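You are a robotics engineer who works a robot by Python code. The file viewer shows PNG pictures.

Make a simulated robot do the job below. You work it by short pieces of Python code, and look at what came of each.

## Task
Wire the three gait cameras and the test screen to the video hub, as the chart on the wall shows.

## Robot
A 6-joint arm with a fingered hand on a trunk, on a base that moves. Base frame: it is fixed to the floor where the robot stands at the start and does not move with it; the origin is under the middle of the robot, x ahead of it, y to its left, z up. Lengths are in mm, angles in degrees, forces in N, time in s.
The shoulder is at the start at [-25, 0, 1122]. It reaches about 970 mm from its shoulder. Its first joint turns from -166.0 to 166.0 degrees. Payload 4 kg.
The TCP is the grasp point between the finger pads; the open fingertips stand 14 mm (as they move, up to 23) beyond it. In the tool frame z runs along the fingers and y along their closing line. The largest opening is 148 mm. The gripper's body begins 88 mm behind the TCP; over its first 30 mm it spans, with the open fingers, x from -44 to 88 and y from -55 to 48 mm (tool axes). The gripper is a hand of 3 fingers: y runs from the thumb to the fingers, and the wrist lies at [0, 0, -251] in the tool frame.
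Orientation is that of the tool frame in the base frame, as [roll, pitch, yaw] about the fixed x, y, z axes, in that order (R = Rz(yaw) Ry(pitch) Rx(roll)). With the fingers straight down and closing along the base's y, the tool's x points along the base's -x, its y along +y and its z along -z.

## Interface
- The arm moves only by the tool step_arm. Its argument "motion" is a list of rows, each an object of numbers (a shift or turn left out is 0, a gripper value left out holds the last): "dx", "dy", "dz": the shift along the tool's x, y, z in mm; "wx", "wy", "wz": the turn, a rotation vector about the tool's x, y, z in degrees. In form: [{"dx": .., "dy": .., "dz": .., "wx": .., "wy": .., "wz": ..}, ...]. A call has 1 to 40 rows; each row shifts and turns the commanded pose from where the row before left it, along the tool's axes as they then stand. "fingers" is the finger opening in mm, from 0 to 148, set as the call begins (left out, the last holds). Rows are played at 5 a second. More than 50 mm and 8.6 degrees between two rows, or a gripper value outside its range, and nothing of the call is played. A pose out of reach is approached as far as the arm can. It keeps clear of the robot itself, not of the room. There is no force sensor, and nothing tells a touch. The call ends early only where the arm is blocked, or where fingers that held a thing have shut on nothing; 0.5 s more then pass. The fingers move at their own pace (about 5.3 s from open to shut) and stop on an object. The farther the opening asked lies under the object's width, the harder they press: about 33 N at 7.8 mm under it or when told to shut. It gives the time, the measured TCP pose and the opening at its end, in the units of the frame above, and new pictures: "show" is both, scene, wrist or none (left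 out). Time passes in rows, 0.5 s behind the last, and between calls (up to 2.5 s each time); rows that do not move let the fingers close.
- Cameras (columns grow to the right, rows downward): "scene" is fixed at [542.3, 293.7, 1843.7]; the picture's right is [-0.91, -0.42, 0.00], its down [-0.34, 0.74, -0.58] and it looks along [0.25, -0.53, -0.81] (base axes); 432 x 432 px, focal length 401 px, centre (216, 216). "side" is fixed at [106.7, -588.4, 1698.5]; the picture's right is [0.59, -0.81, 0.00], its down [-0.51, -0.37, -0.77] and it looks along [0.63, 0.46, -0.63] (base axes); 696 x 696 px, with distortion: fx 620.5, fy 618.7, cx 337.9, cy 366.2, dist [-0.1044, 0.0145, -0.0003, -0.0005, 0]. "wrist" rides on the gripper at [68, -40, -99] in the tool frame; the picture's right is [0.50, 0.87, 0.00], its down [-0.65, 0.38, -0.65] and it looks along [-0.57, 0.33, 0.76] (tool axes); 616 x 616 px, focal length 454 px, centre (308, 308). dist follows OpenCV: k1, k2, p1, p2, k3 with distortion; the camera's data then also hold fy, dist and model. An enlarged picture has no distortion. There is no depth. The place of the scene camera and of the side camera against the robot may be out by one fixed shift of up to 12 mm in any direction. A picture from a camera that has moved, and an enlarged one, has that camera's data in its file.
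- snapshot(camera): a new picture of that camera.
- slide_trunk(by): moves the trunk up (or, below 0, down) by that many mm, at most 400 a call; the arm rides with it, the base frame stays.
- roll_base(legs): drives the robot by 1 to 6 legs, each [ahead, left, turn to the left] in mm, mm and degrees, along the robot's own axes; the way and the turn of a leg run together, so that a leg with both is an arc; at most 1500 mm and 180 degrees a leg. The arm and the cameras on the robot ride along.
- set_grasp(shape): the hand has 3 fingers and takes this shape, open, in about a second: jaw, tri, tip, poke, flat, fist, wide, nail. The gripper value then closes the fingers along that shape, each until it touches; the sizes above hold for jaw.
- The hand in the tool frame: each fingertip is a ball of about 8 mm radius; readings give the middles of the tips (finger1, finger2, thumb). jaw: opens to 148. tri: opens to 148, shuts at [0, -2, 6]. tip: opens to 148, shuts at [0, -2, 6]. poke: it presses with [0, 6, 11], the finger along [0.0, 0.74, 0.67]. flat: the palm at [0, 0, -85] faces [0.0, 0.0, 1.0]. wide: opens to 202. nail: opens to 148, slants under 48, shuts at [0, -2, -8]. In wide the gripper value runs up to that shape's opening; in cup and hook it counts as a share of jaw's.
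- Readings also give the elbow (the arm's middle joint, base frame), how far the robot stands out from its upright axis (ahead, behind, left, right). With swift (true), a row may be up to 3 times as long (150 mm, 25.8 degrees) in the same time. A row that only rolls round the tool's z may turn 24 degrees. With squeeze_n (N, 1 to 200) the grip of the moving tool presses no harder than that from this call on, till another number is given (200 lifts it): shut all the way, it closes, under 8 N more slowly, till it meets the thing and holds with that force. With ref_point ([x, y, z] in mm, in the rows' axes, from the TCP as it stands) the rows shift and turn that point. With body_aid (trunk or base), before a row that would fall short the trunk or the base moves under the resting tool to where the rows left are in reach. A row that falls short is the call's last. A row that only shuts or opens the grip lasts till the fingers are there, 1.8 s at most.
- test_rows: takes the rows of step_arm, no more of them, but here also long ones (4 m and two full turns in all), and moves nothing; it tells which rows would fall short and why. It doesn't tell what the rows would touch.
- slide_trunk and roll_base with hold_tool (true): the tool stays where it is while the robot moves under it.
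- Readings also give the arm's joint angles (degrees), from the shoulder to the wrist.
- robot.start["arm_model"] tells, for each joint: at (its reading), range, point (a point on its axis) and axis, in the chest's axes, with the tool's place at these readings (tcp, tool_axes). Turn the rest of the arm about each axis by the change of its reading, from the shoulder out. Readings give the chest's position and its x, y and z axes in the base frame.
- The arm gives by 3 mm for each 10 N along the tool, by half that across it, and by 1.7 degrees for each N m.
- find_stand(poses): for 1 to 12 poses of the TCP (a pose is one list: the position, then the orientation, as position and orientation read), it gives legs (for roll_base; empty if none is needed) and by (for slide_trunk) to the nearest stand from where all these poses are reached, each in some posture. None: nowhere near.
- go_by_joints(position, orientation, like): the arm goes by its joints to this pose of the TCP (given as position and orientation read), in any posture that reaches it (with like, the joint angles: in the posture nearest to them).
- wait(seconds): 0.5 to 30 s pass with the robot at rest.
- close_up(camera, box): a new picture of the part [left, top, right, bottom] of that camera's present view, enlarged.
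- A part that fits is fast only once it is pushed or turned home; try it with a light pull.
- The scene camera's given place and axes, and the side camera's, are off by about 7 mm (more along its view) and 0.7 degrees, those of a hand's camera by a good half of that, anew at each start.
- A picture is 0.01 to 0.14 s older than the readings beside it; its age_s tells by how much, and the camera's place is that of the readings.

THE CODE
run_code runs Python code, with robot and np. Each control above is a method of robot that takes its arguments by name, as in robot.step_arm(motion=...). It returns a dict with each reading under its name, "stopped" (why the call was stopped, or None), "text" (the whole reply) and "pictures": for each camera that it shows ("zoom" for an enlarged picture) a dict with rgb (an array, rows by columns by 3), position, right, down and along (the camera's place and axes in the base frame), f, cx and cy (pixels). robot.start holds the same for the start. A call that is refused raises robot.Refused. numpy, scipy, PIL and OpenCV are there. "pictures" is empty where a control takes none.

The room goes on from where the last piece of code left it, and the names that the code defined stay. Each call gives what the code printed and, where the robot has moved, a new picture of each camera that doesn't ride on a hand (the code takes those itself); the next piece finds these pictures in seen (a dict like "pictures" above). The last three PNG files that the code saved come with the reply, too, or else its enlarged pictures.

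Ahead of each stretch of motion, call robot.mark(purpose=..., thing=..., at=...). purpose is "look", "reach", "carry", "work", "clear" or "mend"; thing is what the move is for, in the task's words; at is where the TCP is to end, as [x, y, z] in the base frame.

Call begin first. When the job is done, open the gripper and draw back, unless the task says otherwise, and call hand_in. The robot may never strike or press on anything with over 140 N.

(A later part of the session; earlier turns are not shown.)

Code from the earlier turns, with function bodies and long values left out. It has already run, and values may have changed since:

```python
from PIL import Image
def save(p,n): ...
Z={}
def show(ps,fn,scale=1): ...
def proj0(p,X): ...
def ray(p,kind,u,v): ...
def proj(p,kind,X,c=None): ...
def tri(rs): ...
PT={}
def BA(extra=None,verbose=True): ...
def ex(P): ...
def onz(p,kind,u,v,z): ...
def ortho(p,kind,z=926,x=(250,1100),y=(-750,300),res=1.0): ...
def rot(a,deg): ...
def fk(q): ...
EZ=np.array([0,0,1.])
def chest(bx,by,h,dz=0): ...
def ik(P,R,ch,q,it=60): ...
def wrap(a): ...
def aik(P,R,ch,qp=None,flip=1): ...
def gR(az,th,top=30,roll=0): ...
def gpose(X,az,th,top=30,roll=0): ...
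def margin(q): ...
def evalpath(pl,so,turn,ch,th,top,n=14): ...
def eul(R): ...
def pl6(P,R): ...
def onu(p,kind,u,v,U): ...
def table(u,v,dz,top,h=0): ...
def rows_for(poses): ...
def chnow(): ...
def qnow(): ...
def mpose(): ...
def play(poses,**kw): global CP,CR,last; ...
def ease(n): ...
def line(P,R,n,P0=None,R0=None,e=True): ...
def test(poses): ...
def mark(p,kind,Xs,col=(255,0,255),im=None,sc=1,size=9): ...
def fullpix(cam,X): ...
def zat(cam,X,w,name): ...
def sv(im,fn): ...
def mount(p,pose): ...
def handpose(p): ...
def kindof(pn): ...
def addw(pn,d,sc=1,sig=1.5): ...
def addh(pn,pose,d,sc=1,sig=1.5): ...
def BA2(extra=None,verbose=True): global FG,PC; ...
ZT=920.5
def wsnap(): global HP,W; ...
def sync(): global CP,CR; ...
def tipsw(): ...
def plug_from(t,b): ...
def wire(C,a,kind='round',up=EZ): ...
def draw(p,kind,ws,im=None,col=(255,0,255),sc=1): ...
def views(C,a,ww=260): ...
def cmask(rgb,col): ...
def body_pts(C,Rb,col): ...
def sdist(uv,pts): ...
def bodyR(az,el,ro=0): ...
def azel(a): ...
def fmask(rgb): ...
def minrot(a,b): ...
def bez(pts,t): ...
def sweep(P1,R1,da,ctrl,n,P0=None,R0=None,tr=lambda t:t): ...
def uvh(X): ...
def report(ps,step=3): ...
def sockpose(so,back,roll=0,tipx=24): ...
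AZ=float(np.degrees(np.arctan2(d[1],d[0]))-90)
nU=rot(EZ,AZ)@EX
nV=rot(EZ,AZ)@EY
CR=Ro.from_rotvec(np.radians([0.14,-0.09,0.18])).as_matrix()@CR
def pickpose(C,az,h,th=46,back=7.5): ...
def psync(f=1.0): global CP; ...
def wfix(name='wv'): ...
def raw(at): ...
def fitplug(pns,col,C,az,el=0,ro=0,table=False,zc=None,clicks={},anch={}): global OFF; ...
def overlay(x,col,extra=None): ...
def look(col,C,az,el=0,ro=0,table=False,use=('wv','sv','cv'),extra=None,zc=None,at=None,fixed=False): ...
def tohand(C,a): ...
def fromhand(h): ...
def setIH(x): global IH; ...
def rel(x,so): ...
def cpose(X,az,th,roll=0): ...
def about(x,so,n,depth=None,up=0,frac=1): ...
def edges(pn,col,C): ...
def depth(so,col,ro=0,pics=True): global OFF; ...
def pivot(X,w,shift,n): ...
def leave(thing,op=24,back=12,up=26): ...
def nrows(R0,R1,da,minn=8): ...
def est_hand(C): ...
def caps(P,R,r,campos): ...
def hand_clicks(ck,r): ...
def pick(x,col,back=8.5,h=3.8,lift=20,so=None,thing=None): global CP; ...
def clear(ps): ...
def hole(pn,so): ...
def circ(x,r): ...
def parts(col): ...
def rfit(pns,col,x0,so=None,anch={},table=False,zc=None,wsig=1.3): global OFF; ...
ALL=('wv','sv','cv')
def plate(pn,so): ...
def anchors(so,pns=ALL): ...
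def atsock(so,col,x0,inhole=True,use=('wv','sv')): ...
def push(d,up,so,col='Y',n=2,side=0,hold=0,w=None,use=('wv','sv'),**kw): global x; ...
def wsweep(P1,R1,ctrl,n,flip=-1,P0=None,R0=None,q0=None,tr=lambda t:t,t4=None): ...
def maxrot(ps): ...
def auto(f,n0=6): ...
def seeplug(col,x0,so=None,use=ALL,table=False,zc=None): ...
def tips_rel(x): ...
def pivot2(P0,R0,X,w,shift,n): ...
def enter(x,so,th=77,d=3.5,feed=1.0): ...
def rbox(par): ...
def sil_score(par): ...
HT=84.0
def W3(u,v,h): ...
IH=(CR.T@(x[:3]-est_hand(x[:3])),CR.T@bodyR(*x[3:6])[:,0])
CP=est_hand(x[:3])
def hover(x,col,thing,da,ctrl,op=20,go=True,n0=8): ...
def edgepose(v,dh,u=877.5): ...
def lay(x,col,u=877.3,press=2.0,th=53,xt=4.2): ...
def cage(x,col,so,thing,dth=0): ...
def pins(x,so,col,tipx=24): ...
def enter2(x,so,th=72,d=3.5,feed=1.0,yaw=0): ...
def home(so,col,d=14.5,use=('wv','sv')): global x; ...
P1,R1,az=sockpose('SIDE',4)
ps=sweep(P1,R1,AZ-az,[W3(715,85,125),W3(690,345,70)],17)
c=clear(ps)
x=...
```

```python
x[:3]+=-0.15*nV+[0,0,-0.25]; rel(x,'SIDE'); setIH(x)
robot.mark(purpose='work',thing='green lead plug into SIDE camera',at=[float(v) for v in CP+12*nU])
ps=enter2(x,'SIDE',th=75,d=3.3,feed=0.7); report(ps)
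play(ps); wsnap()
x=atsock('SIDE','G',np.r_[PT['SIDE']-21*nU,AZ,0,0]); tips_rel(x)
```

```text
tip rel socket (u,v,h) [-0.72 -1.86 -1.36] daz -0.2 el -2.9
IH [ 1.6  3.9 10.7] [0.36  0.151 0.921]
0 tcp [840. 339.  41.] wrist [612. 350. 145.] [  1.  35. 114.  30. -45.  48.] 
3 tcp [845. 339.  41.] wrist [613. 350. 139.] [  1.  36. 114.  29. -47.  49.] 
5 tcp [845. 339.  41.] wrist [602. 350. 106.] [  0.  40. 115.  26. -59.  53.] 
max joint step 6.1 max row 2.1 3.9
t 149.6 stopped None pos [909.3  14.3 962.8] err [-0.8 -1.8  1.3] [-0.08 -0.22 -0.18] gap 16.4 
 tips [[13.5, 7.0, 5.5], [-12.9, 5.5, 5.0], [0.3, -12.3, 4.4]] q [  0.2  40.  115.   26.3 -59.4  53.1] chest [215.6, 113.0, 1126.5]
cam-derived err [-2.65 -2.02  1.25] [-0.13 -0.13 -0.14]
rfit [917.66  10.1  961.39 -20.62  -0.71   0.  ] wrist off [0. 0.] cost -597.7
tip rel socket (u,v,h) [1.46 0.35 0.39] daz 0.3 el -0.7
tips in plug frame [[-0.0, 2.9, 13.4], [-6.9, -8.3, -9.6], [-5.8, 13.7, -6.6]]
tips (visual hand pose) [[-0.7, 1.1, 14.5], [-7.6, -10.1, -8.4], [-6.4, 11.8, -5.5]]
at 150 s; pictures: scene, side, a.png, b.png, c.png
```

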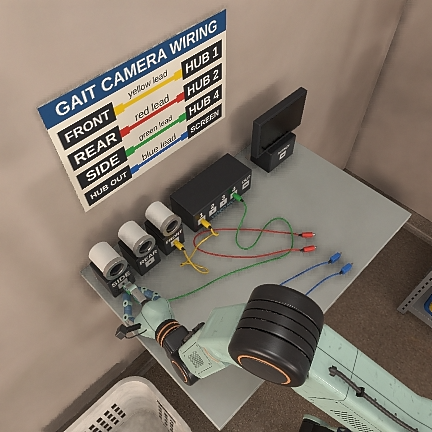

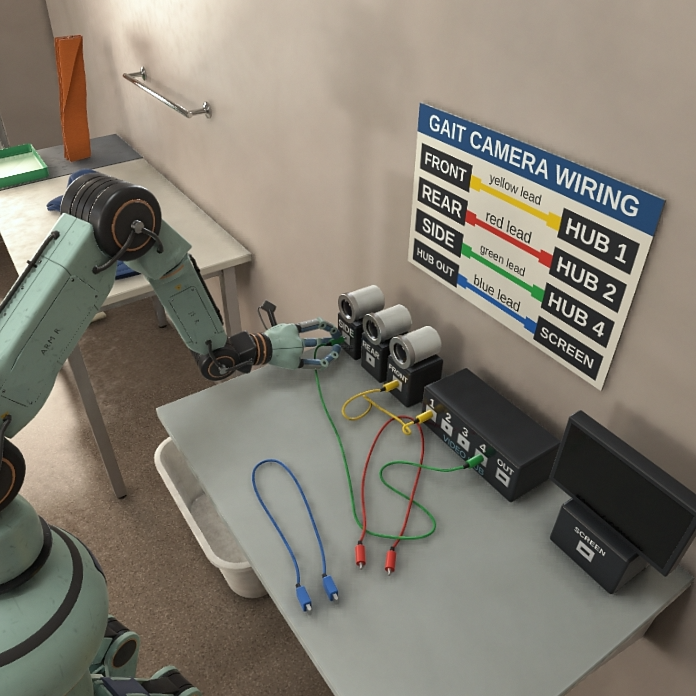

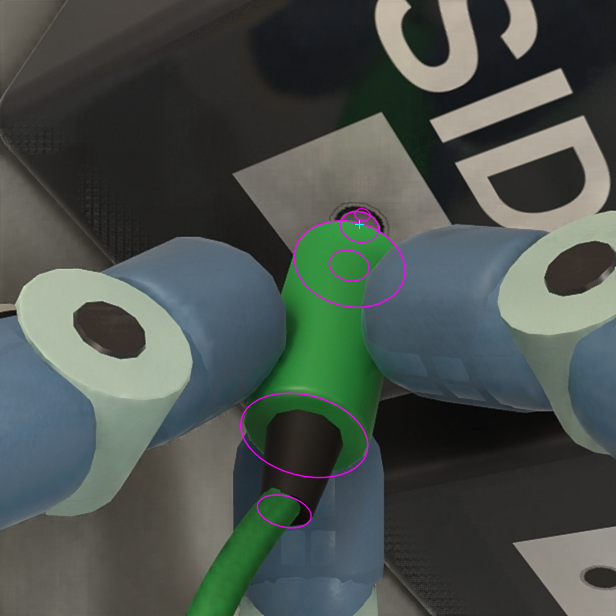

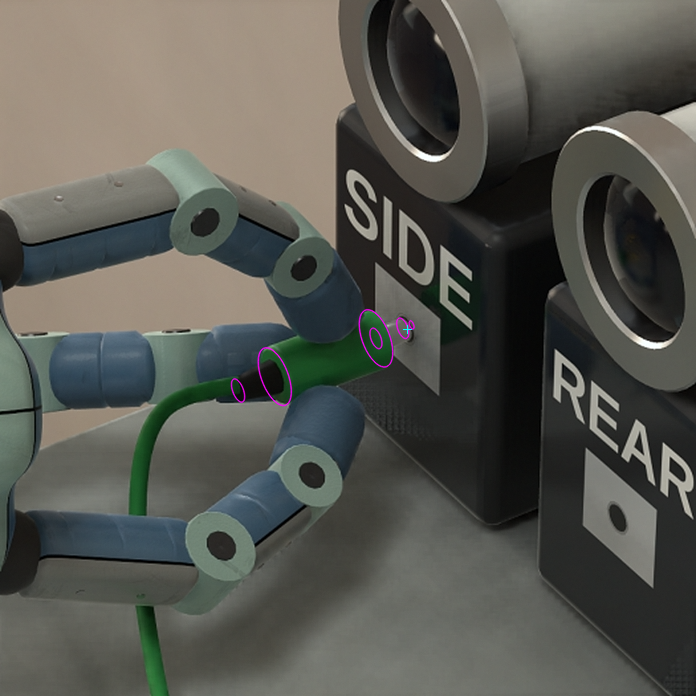

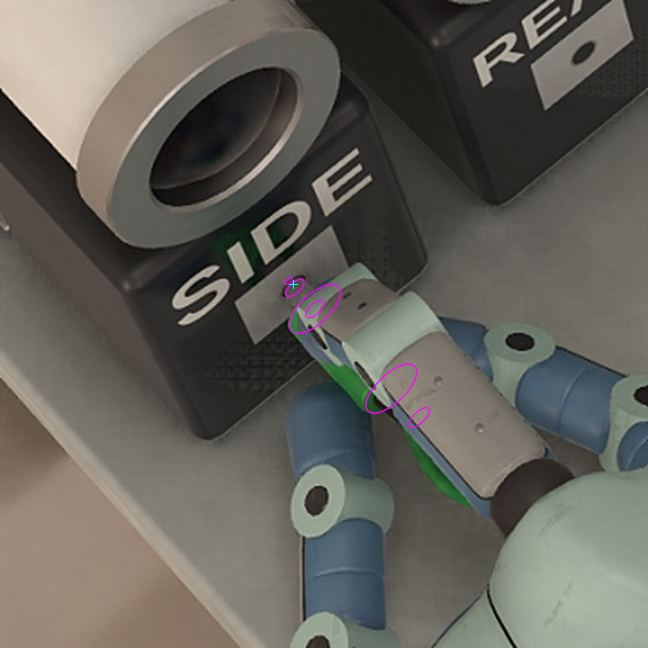

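```python
def home(so,col,over=7.0,use=('wv','sv'),sq=26,tipx=24,full=10):
    global x
    setIH(x); d0=(x[:3]-PT[so])@nU+tipx; d=full+over-d0; first=max(0,2.8-d0); wa=Z['wv']
    P0=CP+first*nU; play([(P0,CR)]+line(CP+d*nU,CR,4,P0,CR),fingers=0,squeeze_n=sq); wsnap()
    x0=x.copy(); x0[:3]+=0.8*(full-d0)*nU; x=atsock(so,col,x0,use=use); tips_rel(x)
    dep=(x[:3]-PT[so])@nU+tipx; lag=((CP-mpose()[0])@nU+(CP-HP[0])@nU)/2-LAG0; print('depth',dep.round(2),'lag',lag.round(2))
    if dep<full-0.7: print('NOT HOME'); show([wa,np.array(Image.open('a.png'))],'a.png'); return False
    push(-(over+1.8),0,so,col=col,n=2,use=use); dep=(x[:3]-PT[so])@nU+tipx; print('after pull: depth',dep.round(2)); return dep>full-0.7
LAG0=0.5
ok=home('SIDE','G'); print(ok)
```

```text
IH [0.8 3.3 9. ] [0.239 0.078 0.968]
t 150.9 stopped None pos [919.8  10.9 962. ] err [-4.9  0.4  0.5] [-0.13 -0.   -0.01] gap 17.3 
 tips [[9.2, 5.6, 3.0], [-12.2, 4.8, 3.9], [-0.2, -10.9, 3.1]] q [  0.7  40.8 112.7  26.1 -57.9  52.6] chest [213.9, 114.2, 1126.0]
cam-derived err [-5.82  0.74 -0.62] [-0.08 -0.14 -0.18]
rfit [925.53   7.19 961.46 -21.87  -1.14   0.  ] wrist off [0. 0.] cost -490.6
tip rel socket (u,v,h) [ 9.85 -0.08  0.28] daz -1.0 el -1.1
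tips in plug frame [[3.4, 2.2, 9.7], [-0.5, -7.4, -9.0], [-0.1, 12.1, -6.1]]
tips (visual hand pose) [[-0.8, 0.2, 9.7], [-4.7, -9.4, -9.1], [-4.3, 10.2, -6.1]]
depth 9.86 lag 4.69
t 151.7 stopped None pos [919.3  11.1 963.1] err [ 2.9 -2.6  1.6] [-0.12 -0.26 -0.17] gap 16.7 
 tips [[11.3, 5.8, 4.0], [-11.9, 4.8, 4.4], [-0.2, -11.2, 3.0]] q [  0.6  40.6 113.3  26.  -58.5  52.9] chest [216.6, 112.7, 1126.9]
cam-derived err [ 0.13 -1.65  0.9 ] [-0.05 -0.34 -0.05]
rfit [925.16   6.89 961.75 -20.44  -1.74   0.  ] wrist off [0. 0.] cost -497.7
tip rel socket (u,v,h) [9.61 0.11 0.31] daz 0.4 el -1.7
tips in plug frame [[-3.7, 3.3, 10.9], [-8.6, -6.8, -9.4], [-8.4, 12.9, -6.7]]
commanded depth 8.2
after pull: depth 9.62
True
at 152 s; pictures: scene, side, b.png, c.png, a.png
```

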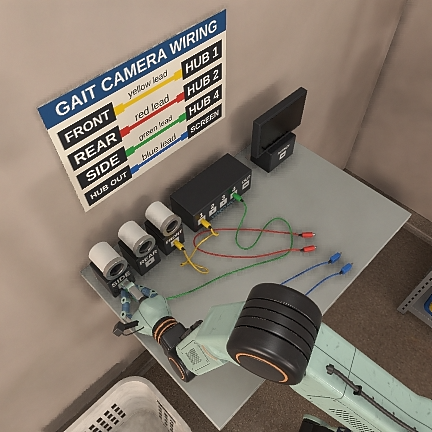

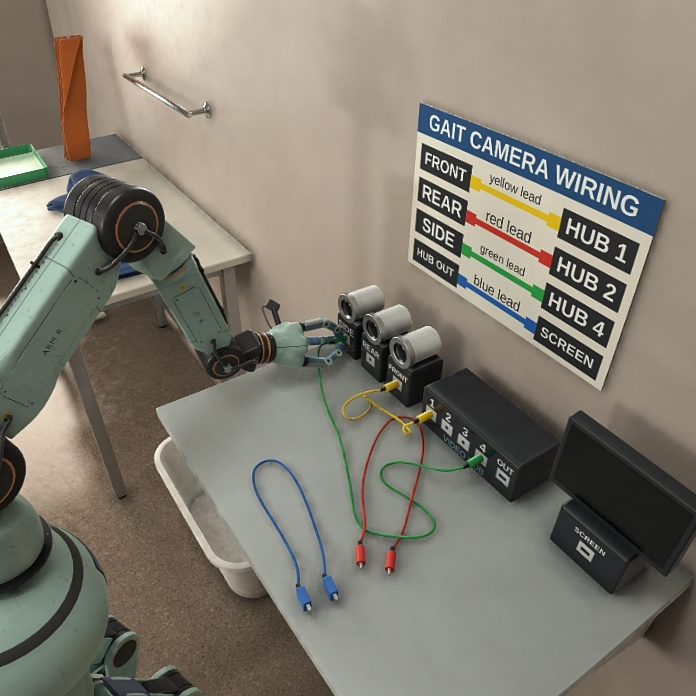

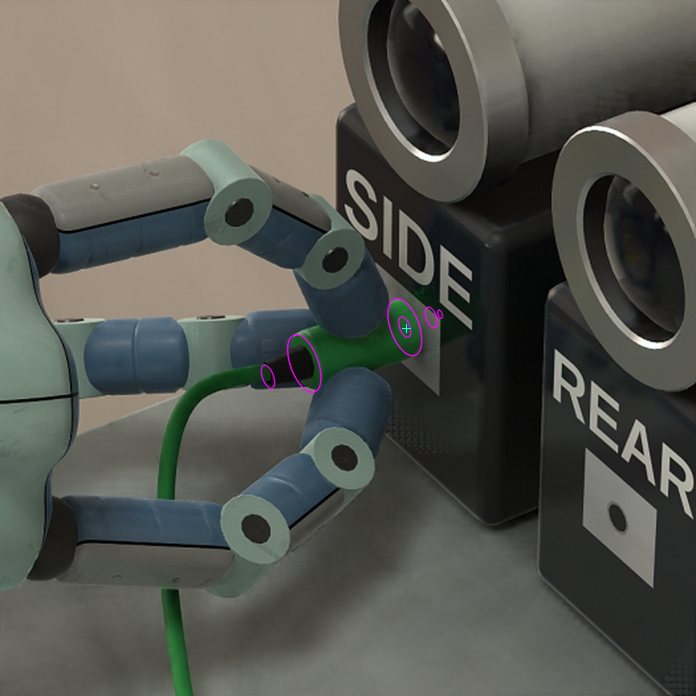

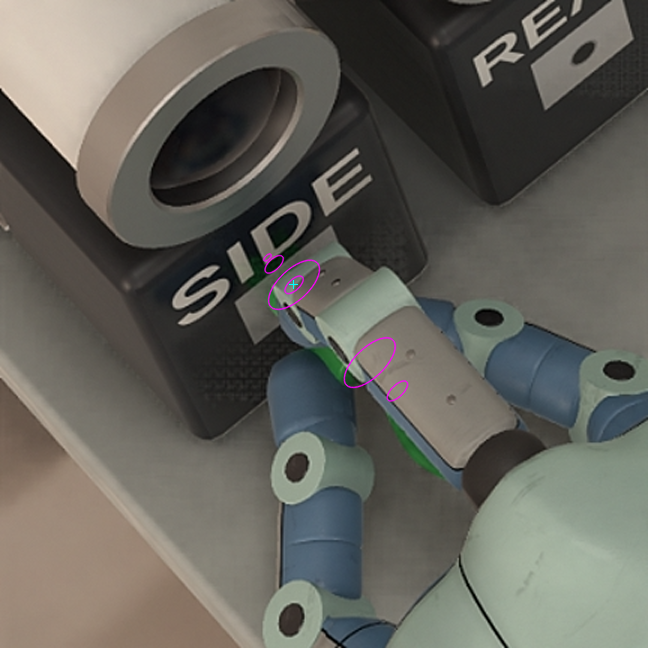

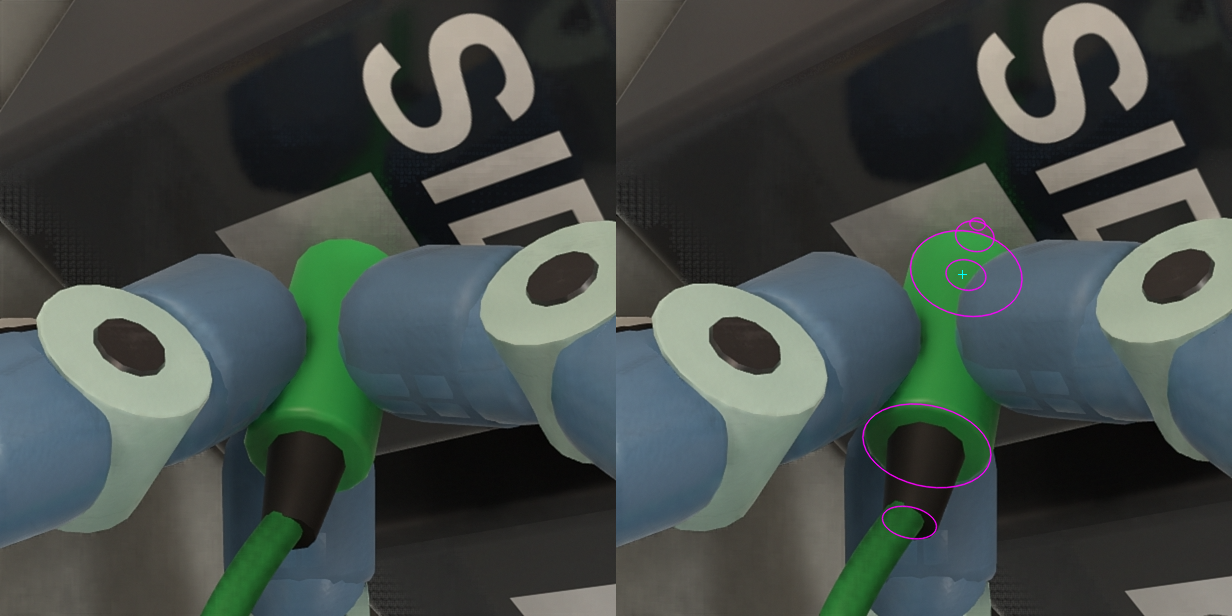

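```python
leave('green lead plug')
RD={}
for n,C in (('R1',[551,-303,ZT+7]),('R2',[569,-340,ZT+7])):
    raw(np.array(C)); RD[n]=rfit(('sv','cv'),'R',np.r_[C,206,0,0],table=True); print(uvh(RD[n][:3]))
    for fl in (1,-1): print(n,fl,aik(*pickpose(RD[n][:3],RD[n][3],24),chnow(),flip=fl).round(0))
overlay(RD['R2'],'R'); zat('side',[680,-280,ZT+3],200,'t1'); save(Z['t1'],'a.png')
xg=RD['R2']
hover(xg,'R','red lead plug',xg[3]-360-AZ,lambda P1:[CP-70*nU+[0,0,60],P1+[0,0,80]+40*nV],go=False)
```

```text
t 153.6 stopped None pos [905.1  15.9 987.1] err [-0.1 -2.  -0.4] [-0.06 -0.08 -0.01] gap 24.3 
 tips [[16.7, 10.6, 6.0], [-16.7, 8.9, 6.7], [0.0, -18.7, 6.3]] q [  0.1  36.1 116.7  27.  -57.6  51.9] chest [216.2, 112.8, 1126.9]
rfit [ 552.2  -299.15  927.36  217.1     0.22    0.  ] wrist off [0. 0.] cost -780.7
[622.56110477 -82.62743157   6.85628021]
R1 1 [  34.   38.   95.  -43.   66. -164.]
R1 -1 [ 34.  38.  95. 137. -66.  16.]
rfit [ 569.11 -340.34  927.36  206.51    0.14    0.  ] wrist off [0. 0.] cost -785.0
[ 653.04503046 -115.08600099    6.86151512]
R2 1 [  37.   47.   76.  -37.   77. -167.]
R2 -1 [ 37.  47.  76. 143. -77.  13.]
tips in plug frame [[-466.6, -161.5, 78.8], [-450.9, -157.5, 49.5], [-475.5, -178.3, 50.9]]
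0 tcp [833. 338.  72.] wrist [593. 365. 140.] [ -2.  35. 117.  34. -57.  49.] 
3 tcp [805. 314.  89.] wrist [586. 403. 173.] [ -7.  31. 115.  61. -57.  37.] 
6 tcp [765. 241. 102.] wrist [599. 399. 205.] [ -6.  28. 114.  86. -60.  27.] 
9 tcp [722. 129. 103.] wrist [639. 331. 227.] [  4.  27. 111. 104. -63.  21.] 
12 tcp [686.  13.  90.] wrist [691. 219. 233.] [ 18.  30. 104. 118. -64.  16.] 
15 tcp [664. -70.  66.] wrist [739. 109. 226.] [ 30.  37.  92. 131. -69.  12.] 
18 tcp [ 657. -106.   41.] wrist [772.  36. 213.] [ 36.  45.  79. 141. -75.  12.] 
19 tcp [ 657. -111.   34.] wrist [779.  22. 209.] [ 37.  47.  76. 143. -77.  13.] 
max joint step 9.3 max row 42.5 8.3
clearance (33, 0, (31, 17, -10)) body (83, 0, (0, 0, -105))
every row is in reach
fingertips at the last pose, as now bent (base frame): [[558.0, -346.0, 965.0], [569.0, -323.0, 943.0], [583.0, -352.0, 944.0]]
at 154 s; pictures: scene, side, b.png, c.png, a.png
```

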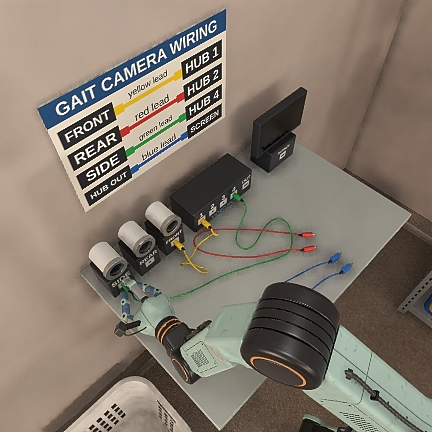

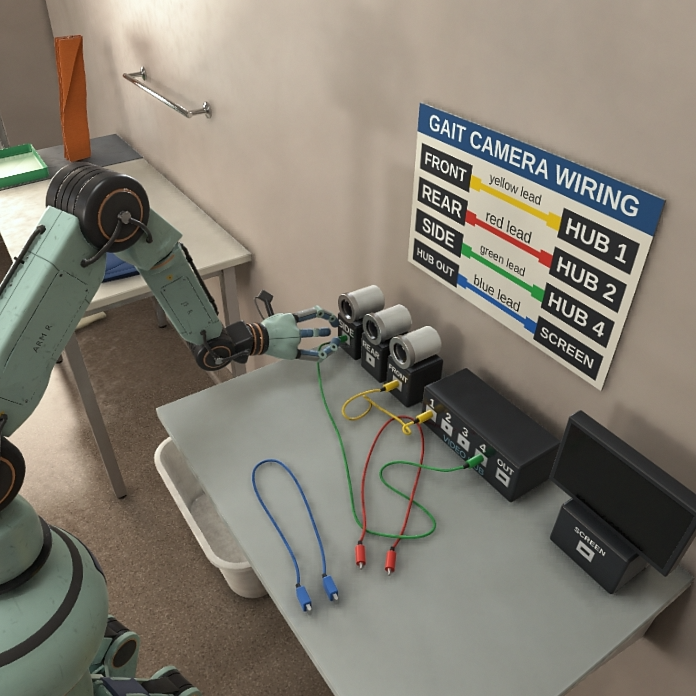

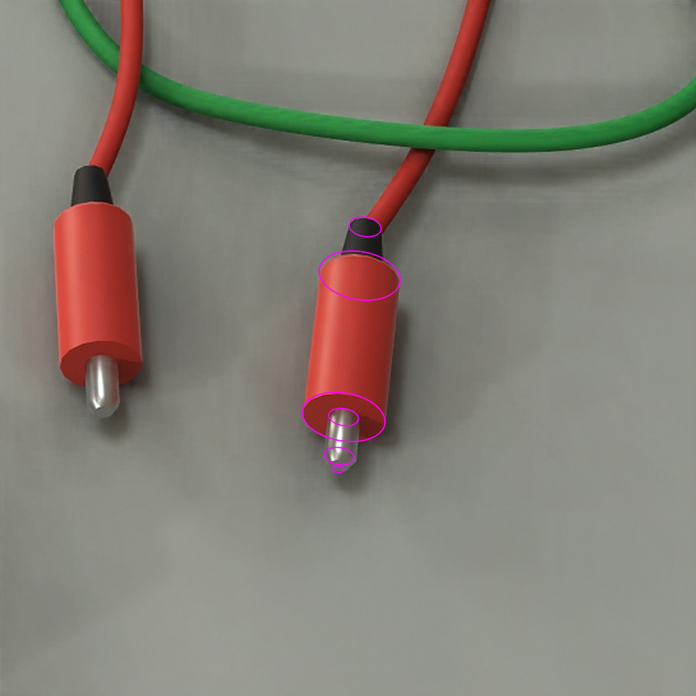

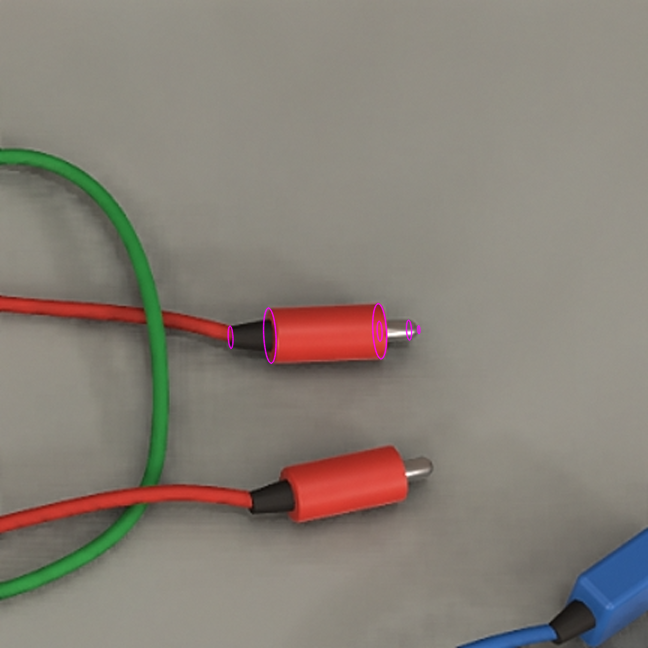

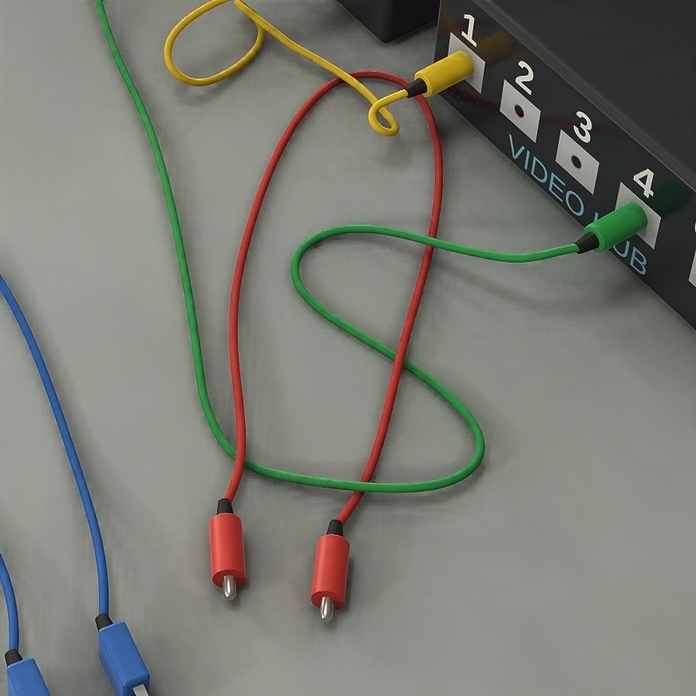

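```python
x=hover(xg,'R','red lead plug',xg[3]-360-AZ,lambda P1:[CP-70*nU+[0,0,60],P1+[0,0,80]+40*nV]); tips_rel(x)
```

```text
0 tcp [833. 338.  72.] wrist [593. 365. 140.] [ -2.  35. 117.  34. -57.  49.] 
3 tcp [805. 314.  89.] wrist [586. 403. 173.] [ -7.  31. 115.  61. -57.  37.] 
6 tcp [765. 241. 102.] wrist [599. 399. 205.] [ -6.  28. 114.  86. -60.  27.] 
9 tcp [722. 129. 103.] wrist [639. 331. 227.] [  4.  27. 111. 104. -63.  21.] 
12 tcp [686.  13.  90.] wrist [691. 219. 233.] [ 18.  30. 104. 118. -64.  16.] 
15 tcp [664. -70.  66.] wrist [739. 109. 226.] [ 30.  37.  92. 131. -69.  12.] 
18 tcp [ 657. -106.   41.] wrist [772.  36. 213.] [ 36.  45.  79. 141. -75.  12.] 
19 tcp [ 657. -111.   34.] wrist [779.  22. 209.] [ 37.  47.  76. 143. -77.  13.] 
max joint step 9.3 max row 42.5 8.3
clearance (33, 0, (31, 17, -10)) body (83, 0, (0, 0, -105))
every row is in reach
fingertips at the last pose, as now bent (base frame): [[558.0, -346.0, 965.0], [569.0, -323.0, 943.0], [583.0, -352.0, 944.0]]
t 157.9 stopped None pos [ 572.2 -338.1  954.6] err [-2.2 -0.4 -0.2] [ 0.04  0.01 -0.25] gap 20.2 
 tips [[14.4, 8.3, 4.9], [-14.8, 8.9, 6.4], [0.1, -18.1, 5.8]] q [ 37.5  46.7  76.1 143.3 -77.2  12.5] chest [216.2, 112.6, 1126.9]
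cam-derived err [-0.94 -0.04  0.09] [ 0.11 -0.06 -0.19]
rfit [ 569.08 -340.42  927.46  206.62   -0.02    0.  ] wrist off [-1.5  0.6] cost -43.9
tips in plug frame [[9.1, -0.1, 35.9], [-7.2, -15.2, 16.9], [-8.0, 15.7, 16.8]]
tips (visual hand pose) [[11.4, -0.9, 36.6], [-4.9, -16.0, 17.5], [-5.7, 14.9, 17.5]]
at 158 s; pictures: scene, side, a.png, b.png, c.png
```

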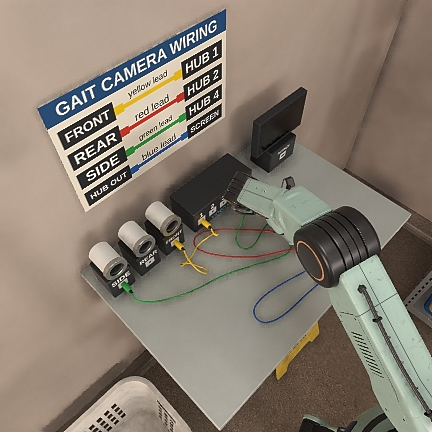

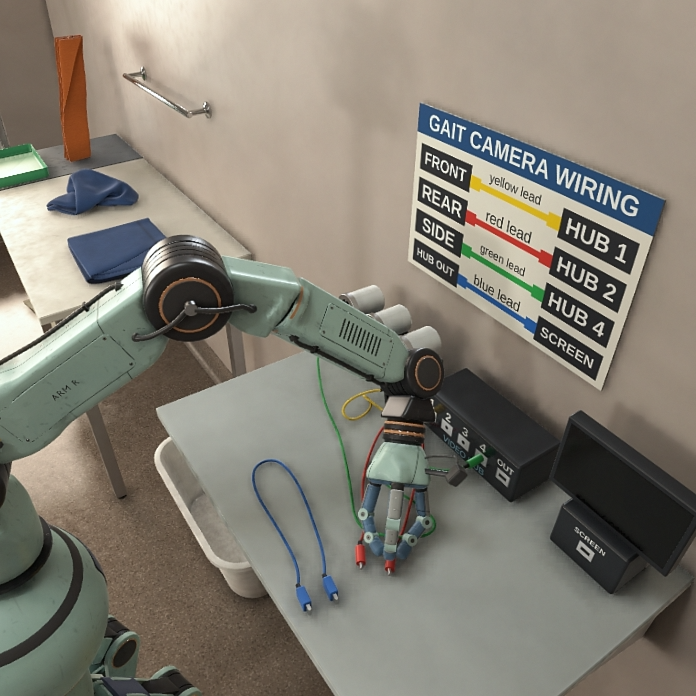

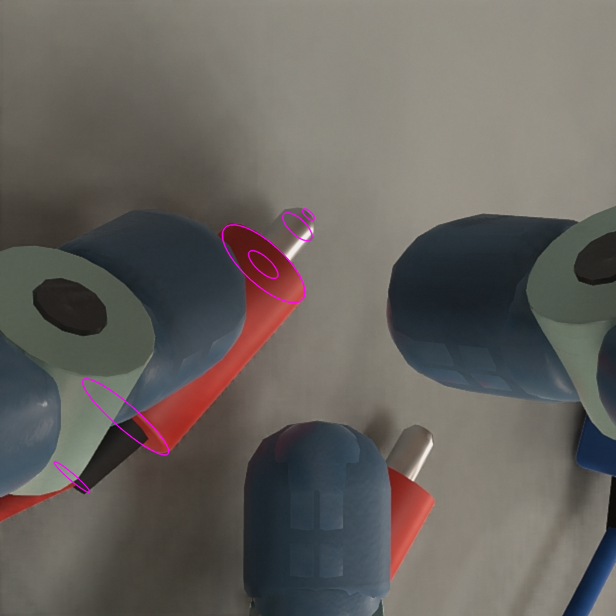

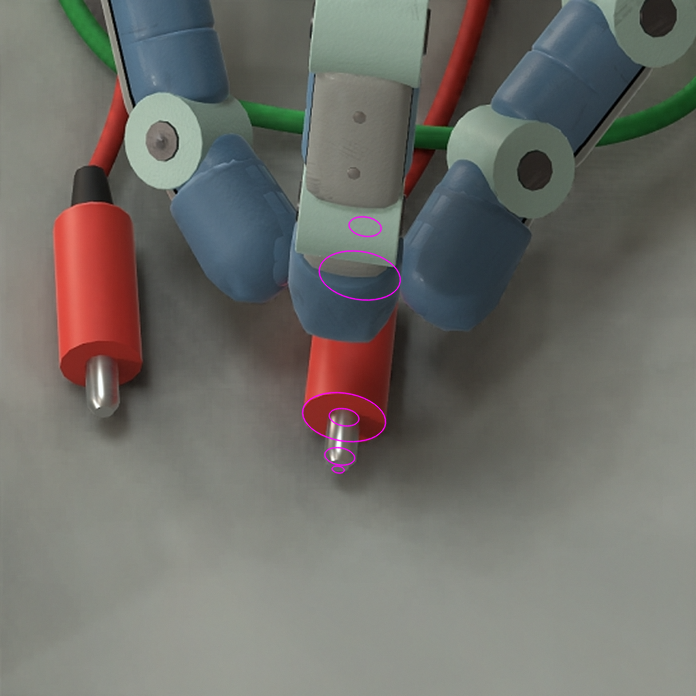

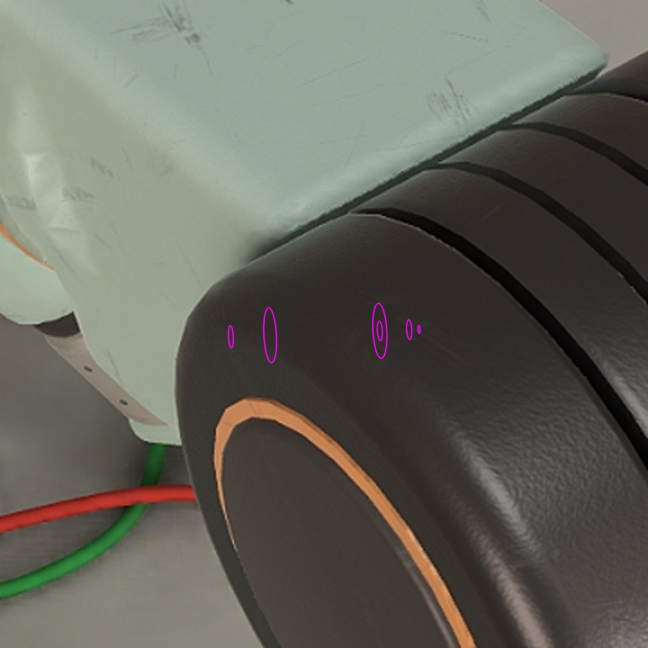

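```python
def pick(x,col,back=6,h=3.8,lift=20,so=None,thing=None,use=ALL):
    global CP
    C=x[:3].copy(); az=x[3]; CP=est_hand(C)
    P,R=pickpose(C,az,h,back=back)
    play(line(P,R,4)); w1=wfix('w1')
    play([(CP+[0,0,-0.7],CR)]*2,fingers=11,squeeze_n=5); w2=wfix('w2_')
    robot.mark(purpose='carry',thing=thing,at=[float(v) for v in PT[so]-38*nU+[0,0,12]])
    play(line(CP+[0,0,lift],CR,3)); wsnap()
    x=seeplug(col,np.r_[C+[0,0,lift-5],az,0,0],use=use); tips_rel(x); setIH(x)
    show([w1,w2,np.array(Image.open('a.png'))],'a.png',0.8); return x
x=pick(x,'R',back=6,so='H2',thing='red lead plug',use=('wv','sv'))
```

```text
t 159.2 stopped None pos [ 574.4 -339.   938.6] err [ 1.4 -0.6  4. ] [-0.42 -0.05 -0.28] gap 20.2 
 tips [[14.4, 8.3, 4.9], [-13.5, 9.2, 4.5], [0.4, -14.8, 5.0]] q [ 37.3  48.6  75.5 142.8 -76.1  13.7] chest [216.3, 114.0, 1125.9]
t 160.1 stopped None pos [ 575.  -338.4  935.1] err [2.  0.  1.2] [-0.42 -0.05 -0.18] gap 19.1 
 tips [[9.3, 5.5, 3.4], [-12.7, 8.6, 6.0], [-0.1, -13.3, 3.5]] q [ 37.2  48.8  75.5 142.8 -76.1  13.8] chest [216.2, 113.9, 1125.8]
t 161.1 stopped None pos [ 575.6 -338.2  952. ] err [ 2.6  0.2 -1.9] [ 0.04  0.01 -0.26] gap 17.2 
 tips [[10.9, 6.4, 4.2], [-13.3, 8.4, 4.3], [-0.3, -14.4, 4.7]] q [ 37.4  47.2  75.7 143.2 -77.2  12.5] chest [216.4, 113.6, 1125.8]
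cam-derived err [ 2.35 -1.19 -1.14] [ 0.05 -0.05 -0.22]
rfit [ 568.12 -339.24  940.46  208.73    6.85    0.  ] wrist off [-1.2 -1.2] cost -362.8
tips in plug frame [[9.4, 1.1, 18.6], [-6.5, -12.2, 6.0], [-5.4, 14.0, 5.5]]
tips (visual hand pose) [[7.8, 1.6, 18.1], [-8.1, -11.7, 5.5], [-7.0, 14.5, 5.0]]
IH [-6.3 -1.9 12.7] [0.69  0.356 0.631]
at 161 s; pictures: scene, side, b.png, c.png, a.png
```

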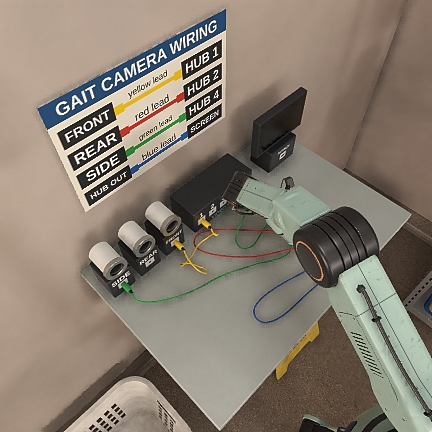

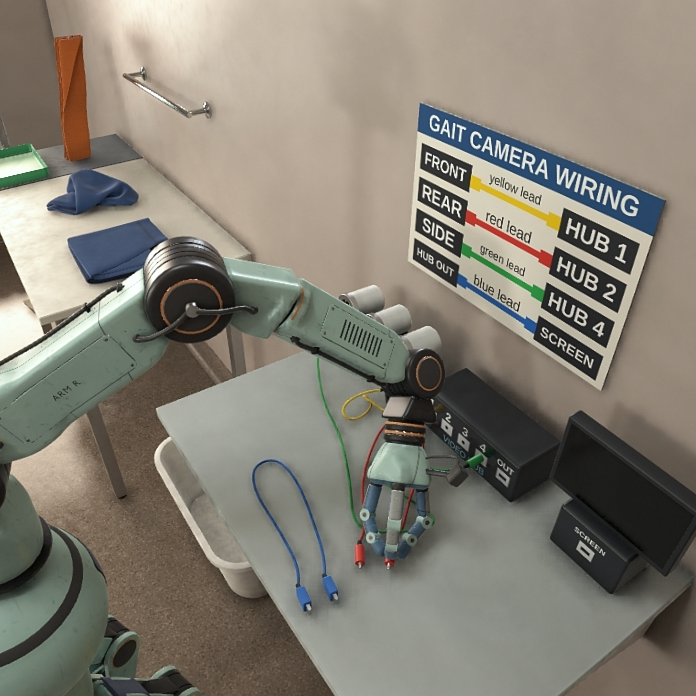

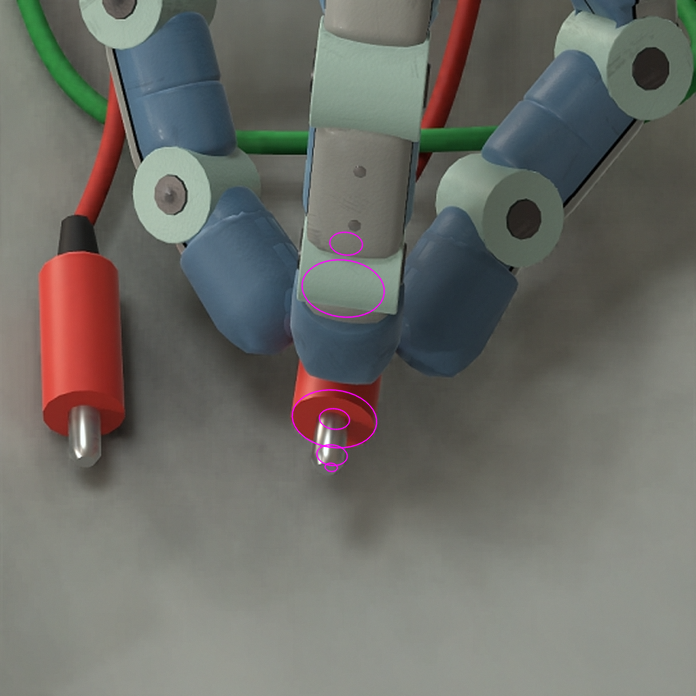

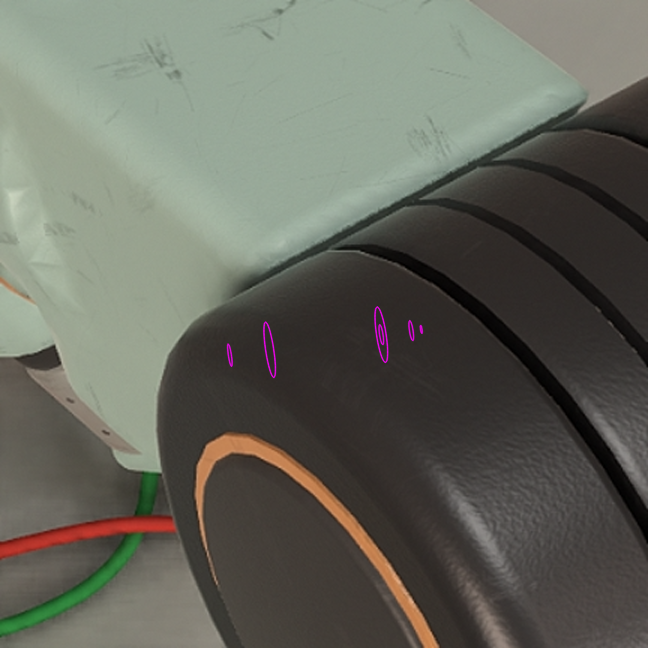

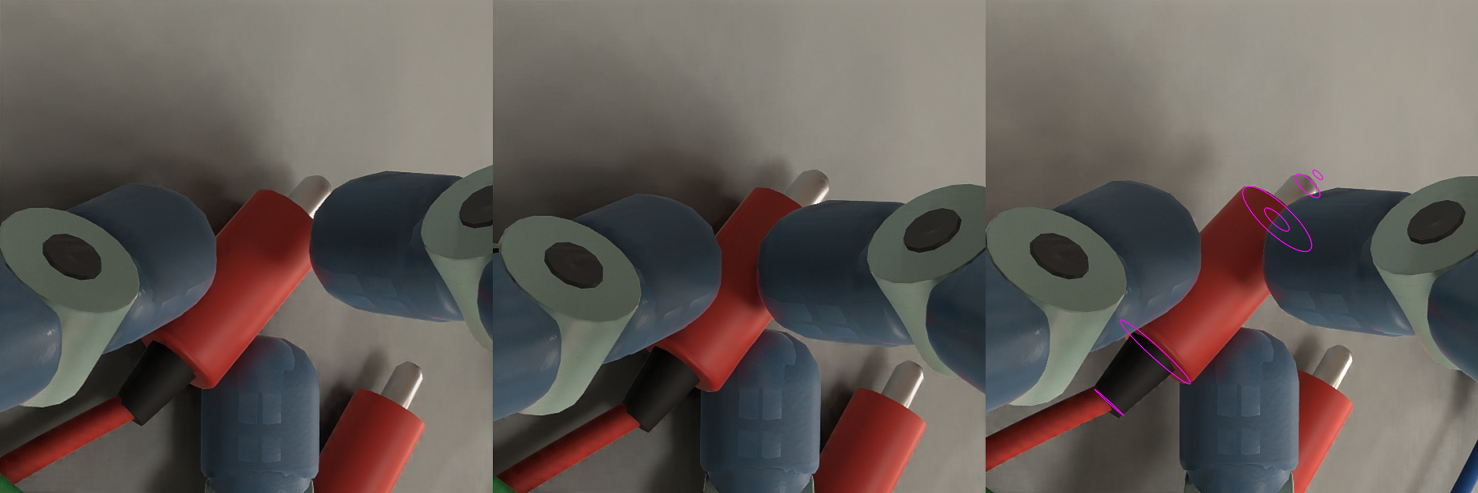

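```python
a=np.array([0.625,0.33,0.707]); IH=(np.array([-4.5,-1.7,11.5]),a/np.linalg.norm(a)); CP=CP+np.array([1.5,-0.3,-1.0])
def carry(P1,R1,da,ctrl,n,bump=0,tb=0.7,wb=0.3,tr=lambda t:t):
    ps=sweep(P1,R1,da,ctrl,n,tr=tr); out=[]
    for t,(P,R) in zip(np.clip(ease(n),0,1),ps):
        s=(t-tb)/(wb if t<tb else 1-tb); b=bump*np.cos(np.pi/2*np.clip(s,-1,1))**2
        l=np.cross(EZ,R[:,2]); l/=np.linalg.norm(l); out.append((P,rot(l,-b)@R))
    return out
P1,R1,az=edgepose(22,7,u=876); da=wrap(AZ-az); print(da)
ps=auto(lambda n: carry(P1,R1,da,[W3(650,-175,90),W3(745,0,160)],n,bump=16,tb=0.66,wb=0.45,tr=lambda t:1-(1-t)**1.5),22); report(ps,2); clear(ps); test(ps)
```

```text
130.96532940626196
0 tcp [ 657. -116.   36.] wrist [768.  27. 211.] [ 37.  45.  80. 141. -73.  11.] 
2 tcp [ 658. -123.   47.] wrist [738.  39. 222.] [ 37.  40.  88. 134. -65.   7.] 
4 tcp [ 662. -125.   60.] wrist [700.  50. 236.] [ 37.  34.  98. 126. -54.   4.] 
6 tcp [ 670. -121.   76.] wrist [660.  59. 250.] [ 38.  28. 107. 115. -43.   2.] 
8 tcp [ 684. -108.   91.] wrist [622.  71. 256.] [ 38.  23. 115.  97. -34.   7.] 
10 tcp [703. -88. 105.] wrist [587.  79. 252.] [ 38.  19. 122.  67. -30.  25.] 
12 tcp [727. -64. 117.] wrist [564.  77. 245.] [ 39.  18. 126.  34. -31.  46.] 
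14 tcp [754. -39. 124.] wrist [561.  65. 245.] [ 41.  18. 126.   9. -31.  60.] 
16 tcp [784. -16. 127.] wrist [580.  49. 258.] [ 42.  19. 121. -13. -25.  74.] 
18 tcp [813.   2. 125.] wrist [617.  36. 278.] [ 42.  21. 113. -45. -17. 101.] 
20 tcp [840.  14. 120.] wrist [656.  29. 290.] [ 41.  24. 104. -84. -15. 137.] 
22 tcp [862.  21. 113.] wrist [684.  27. 290.] [  41.   28.   98. -102.  -16.  154.] 
23 tcp [871.  23. 109.] wrist [694.  28. 287.] [  40.   29.   96. -105.  -16.  156.] 
max joint step 20.8 max row 19.1 8.3
clearance (20, 23, (0, -36, -10)) body (66, 23, (0, 0, -105))
every row is in reach
fingertips at the last pose, as now bent (base frame): [[834.0, -294.0, 1036.0], [816.0, -302.0, 1022.0], [826.0, -277.0, 1021.0]]
at 161 s; pictures: scene, side
```

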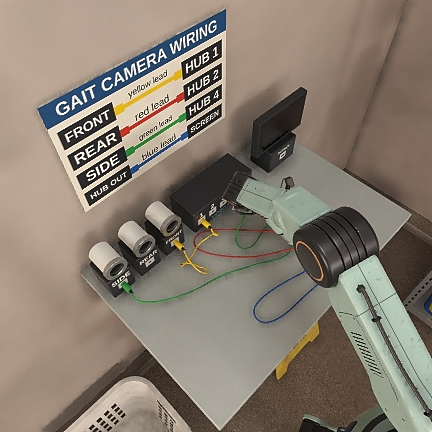

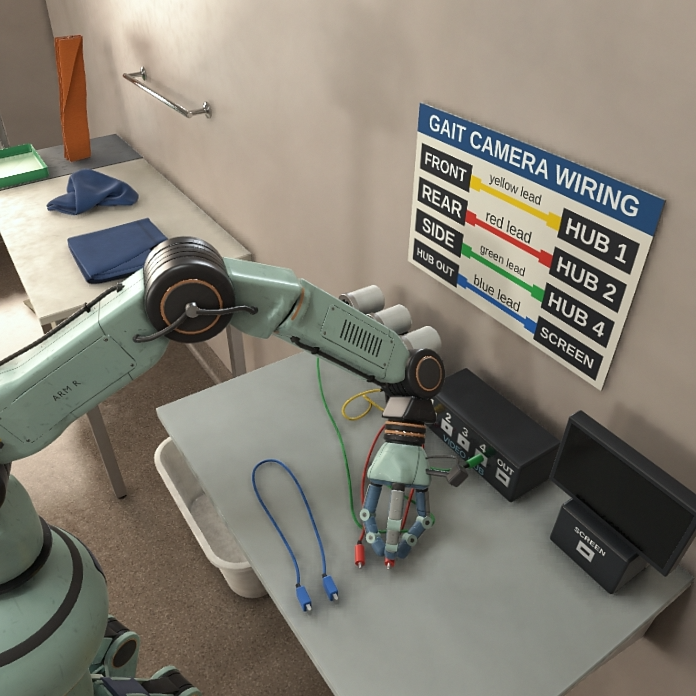

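```python
def edgepose(v,dh,u=877.5,up=0):
    a=CR@IH[1]; az,el=azel(a); R=rot(EZ,AZ-az)@CR; R=rot(nV,-up)@minrot(R@IH[1],nU)@R
    return W3(u,v,HT+7+dh)-R@IH[0],R,az
P1,R1,az=edgepose(22,7,u=876,up=3); da=wrap(AZ-az)
ps=auto(lambda n: carry(P1,R1,da,[W3(655,-210,85),W3(755,-10,160)],n,bump=13,tb=0.64,wb=0.45,tr=lambda t:1-(1-t)**1.5),24); report(ps,4); c=clear(ps)
if test(ps) and c>8:
    play(ps); wsnap(); C,a=fromhand(IH); x=seeplug('R',np.r_[C,azel(a),0]); print(uvh(x[:3]),uvh(C)); tips_rel(x)
```

```text
0 tcp [ 658. -118.   36.] wrist [769.  25. 210.] [ 38.  45.  79. 140. -73.  11.] 
4 tcp [ 664. -138.   59.] wrist [703.  40. 232.] [ 38.  35.  96. 125. -54.   4.] 
8 tcp [ 688. -126.   89.] wrist [625.  57. 249.] [ 39.  24. 114.  93. -34.  10.] 
12 tcp [732. -80. 115.] wrist [569.  61. 243.] [ 41.  20. 124.  32. -30.  47.] 
16 tcp [789. -25. 126.] wrist [586.  39. 259.] [ 43.  20. 119. -16. -24.  77.] 
20 tcp [842.  11. 119.] wrist [651.  27. 282.] [ 42.  25. 105. -71. -16. 124.] 
23 tcp [871.  23. 109.] wrist [684.  28. 277.] [ 40.  29.  99. -87. -17. 138.] 
max joint step 16.2 max row 20.2 8.2
clearance (19, 23, (0, -36, -10)) body (65, 23, (0, 0, -105))
every row is in reach
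fingertips at the last pose, as now bent (base frame): [[834.0, -294.0, 1036.0], [816.0, -302.0, 1021.0], [826.0, -277.0, 1021.0]]
t 166.4 stopped None pos [ 822.1 -289.8 1029.5] err [ 0.5 -0.8 -0.2] [-0.04 -0.1  -0.11] gap 13.7 
 tips [[8.2, 5.8, 3.8], [-12.9, 7.4, 5.6], [-0.1, -14.5, 5.4]] q [ 40.3  28.9  98.4 -87.  -16.5 138.8] chest [216.6, 113.6, 1125.8]
cam-derived err [ 0.15 -0.18  0.33] [-0.03  0.   -0.06]
rfit [ 826.38 -292.61 1019.64  -23.04    2.86    0.  ] wrist off [-0.  -0.8] cost -338.8
tips in plug frame [[4.5, 0.6, 14.8], [-6.5, -11.4, 1.1], [-6.8, 14.0, 1.4]]
[876.40102931  21.22701914  99.14411812] [876.  22.  98.]
tips (visual hand pose) [[4.2, -0.2, 15.0], [-6.7, -12.3, 1.3], [-7.0, 13.1, 1.6]]
at 167 s; pictures: scene, side, a.png, b.png, c.png
```

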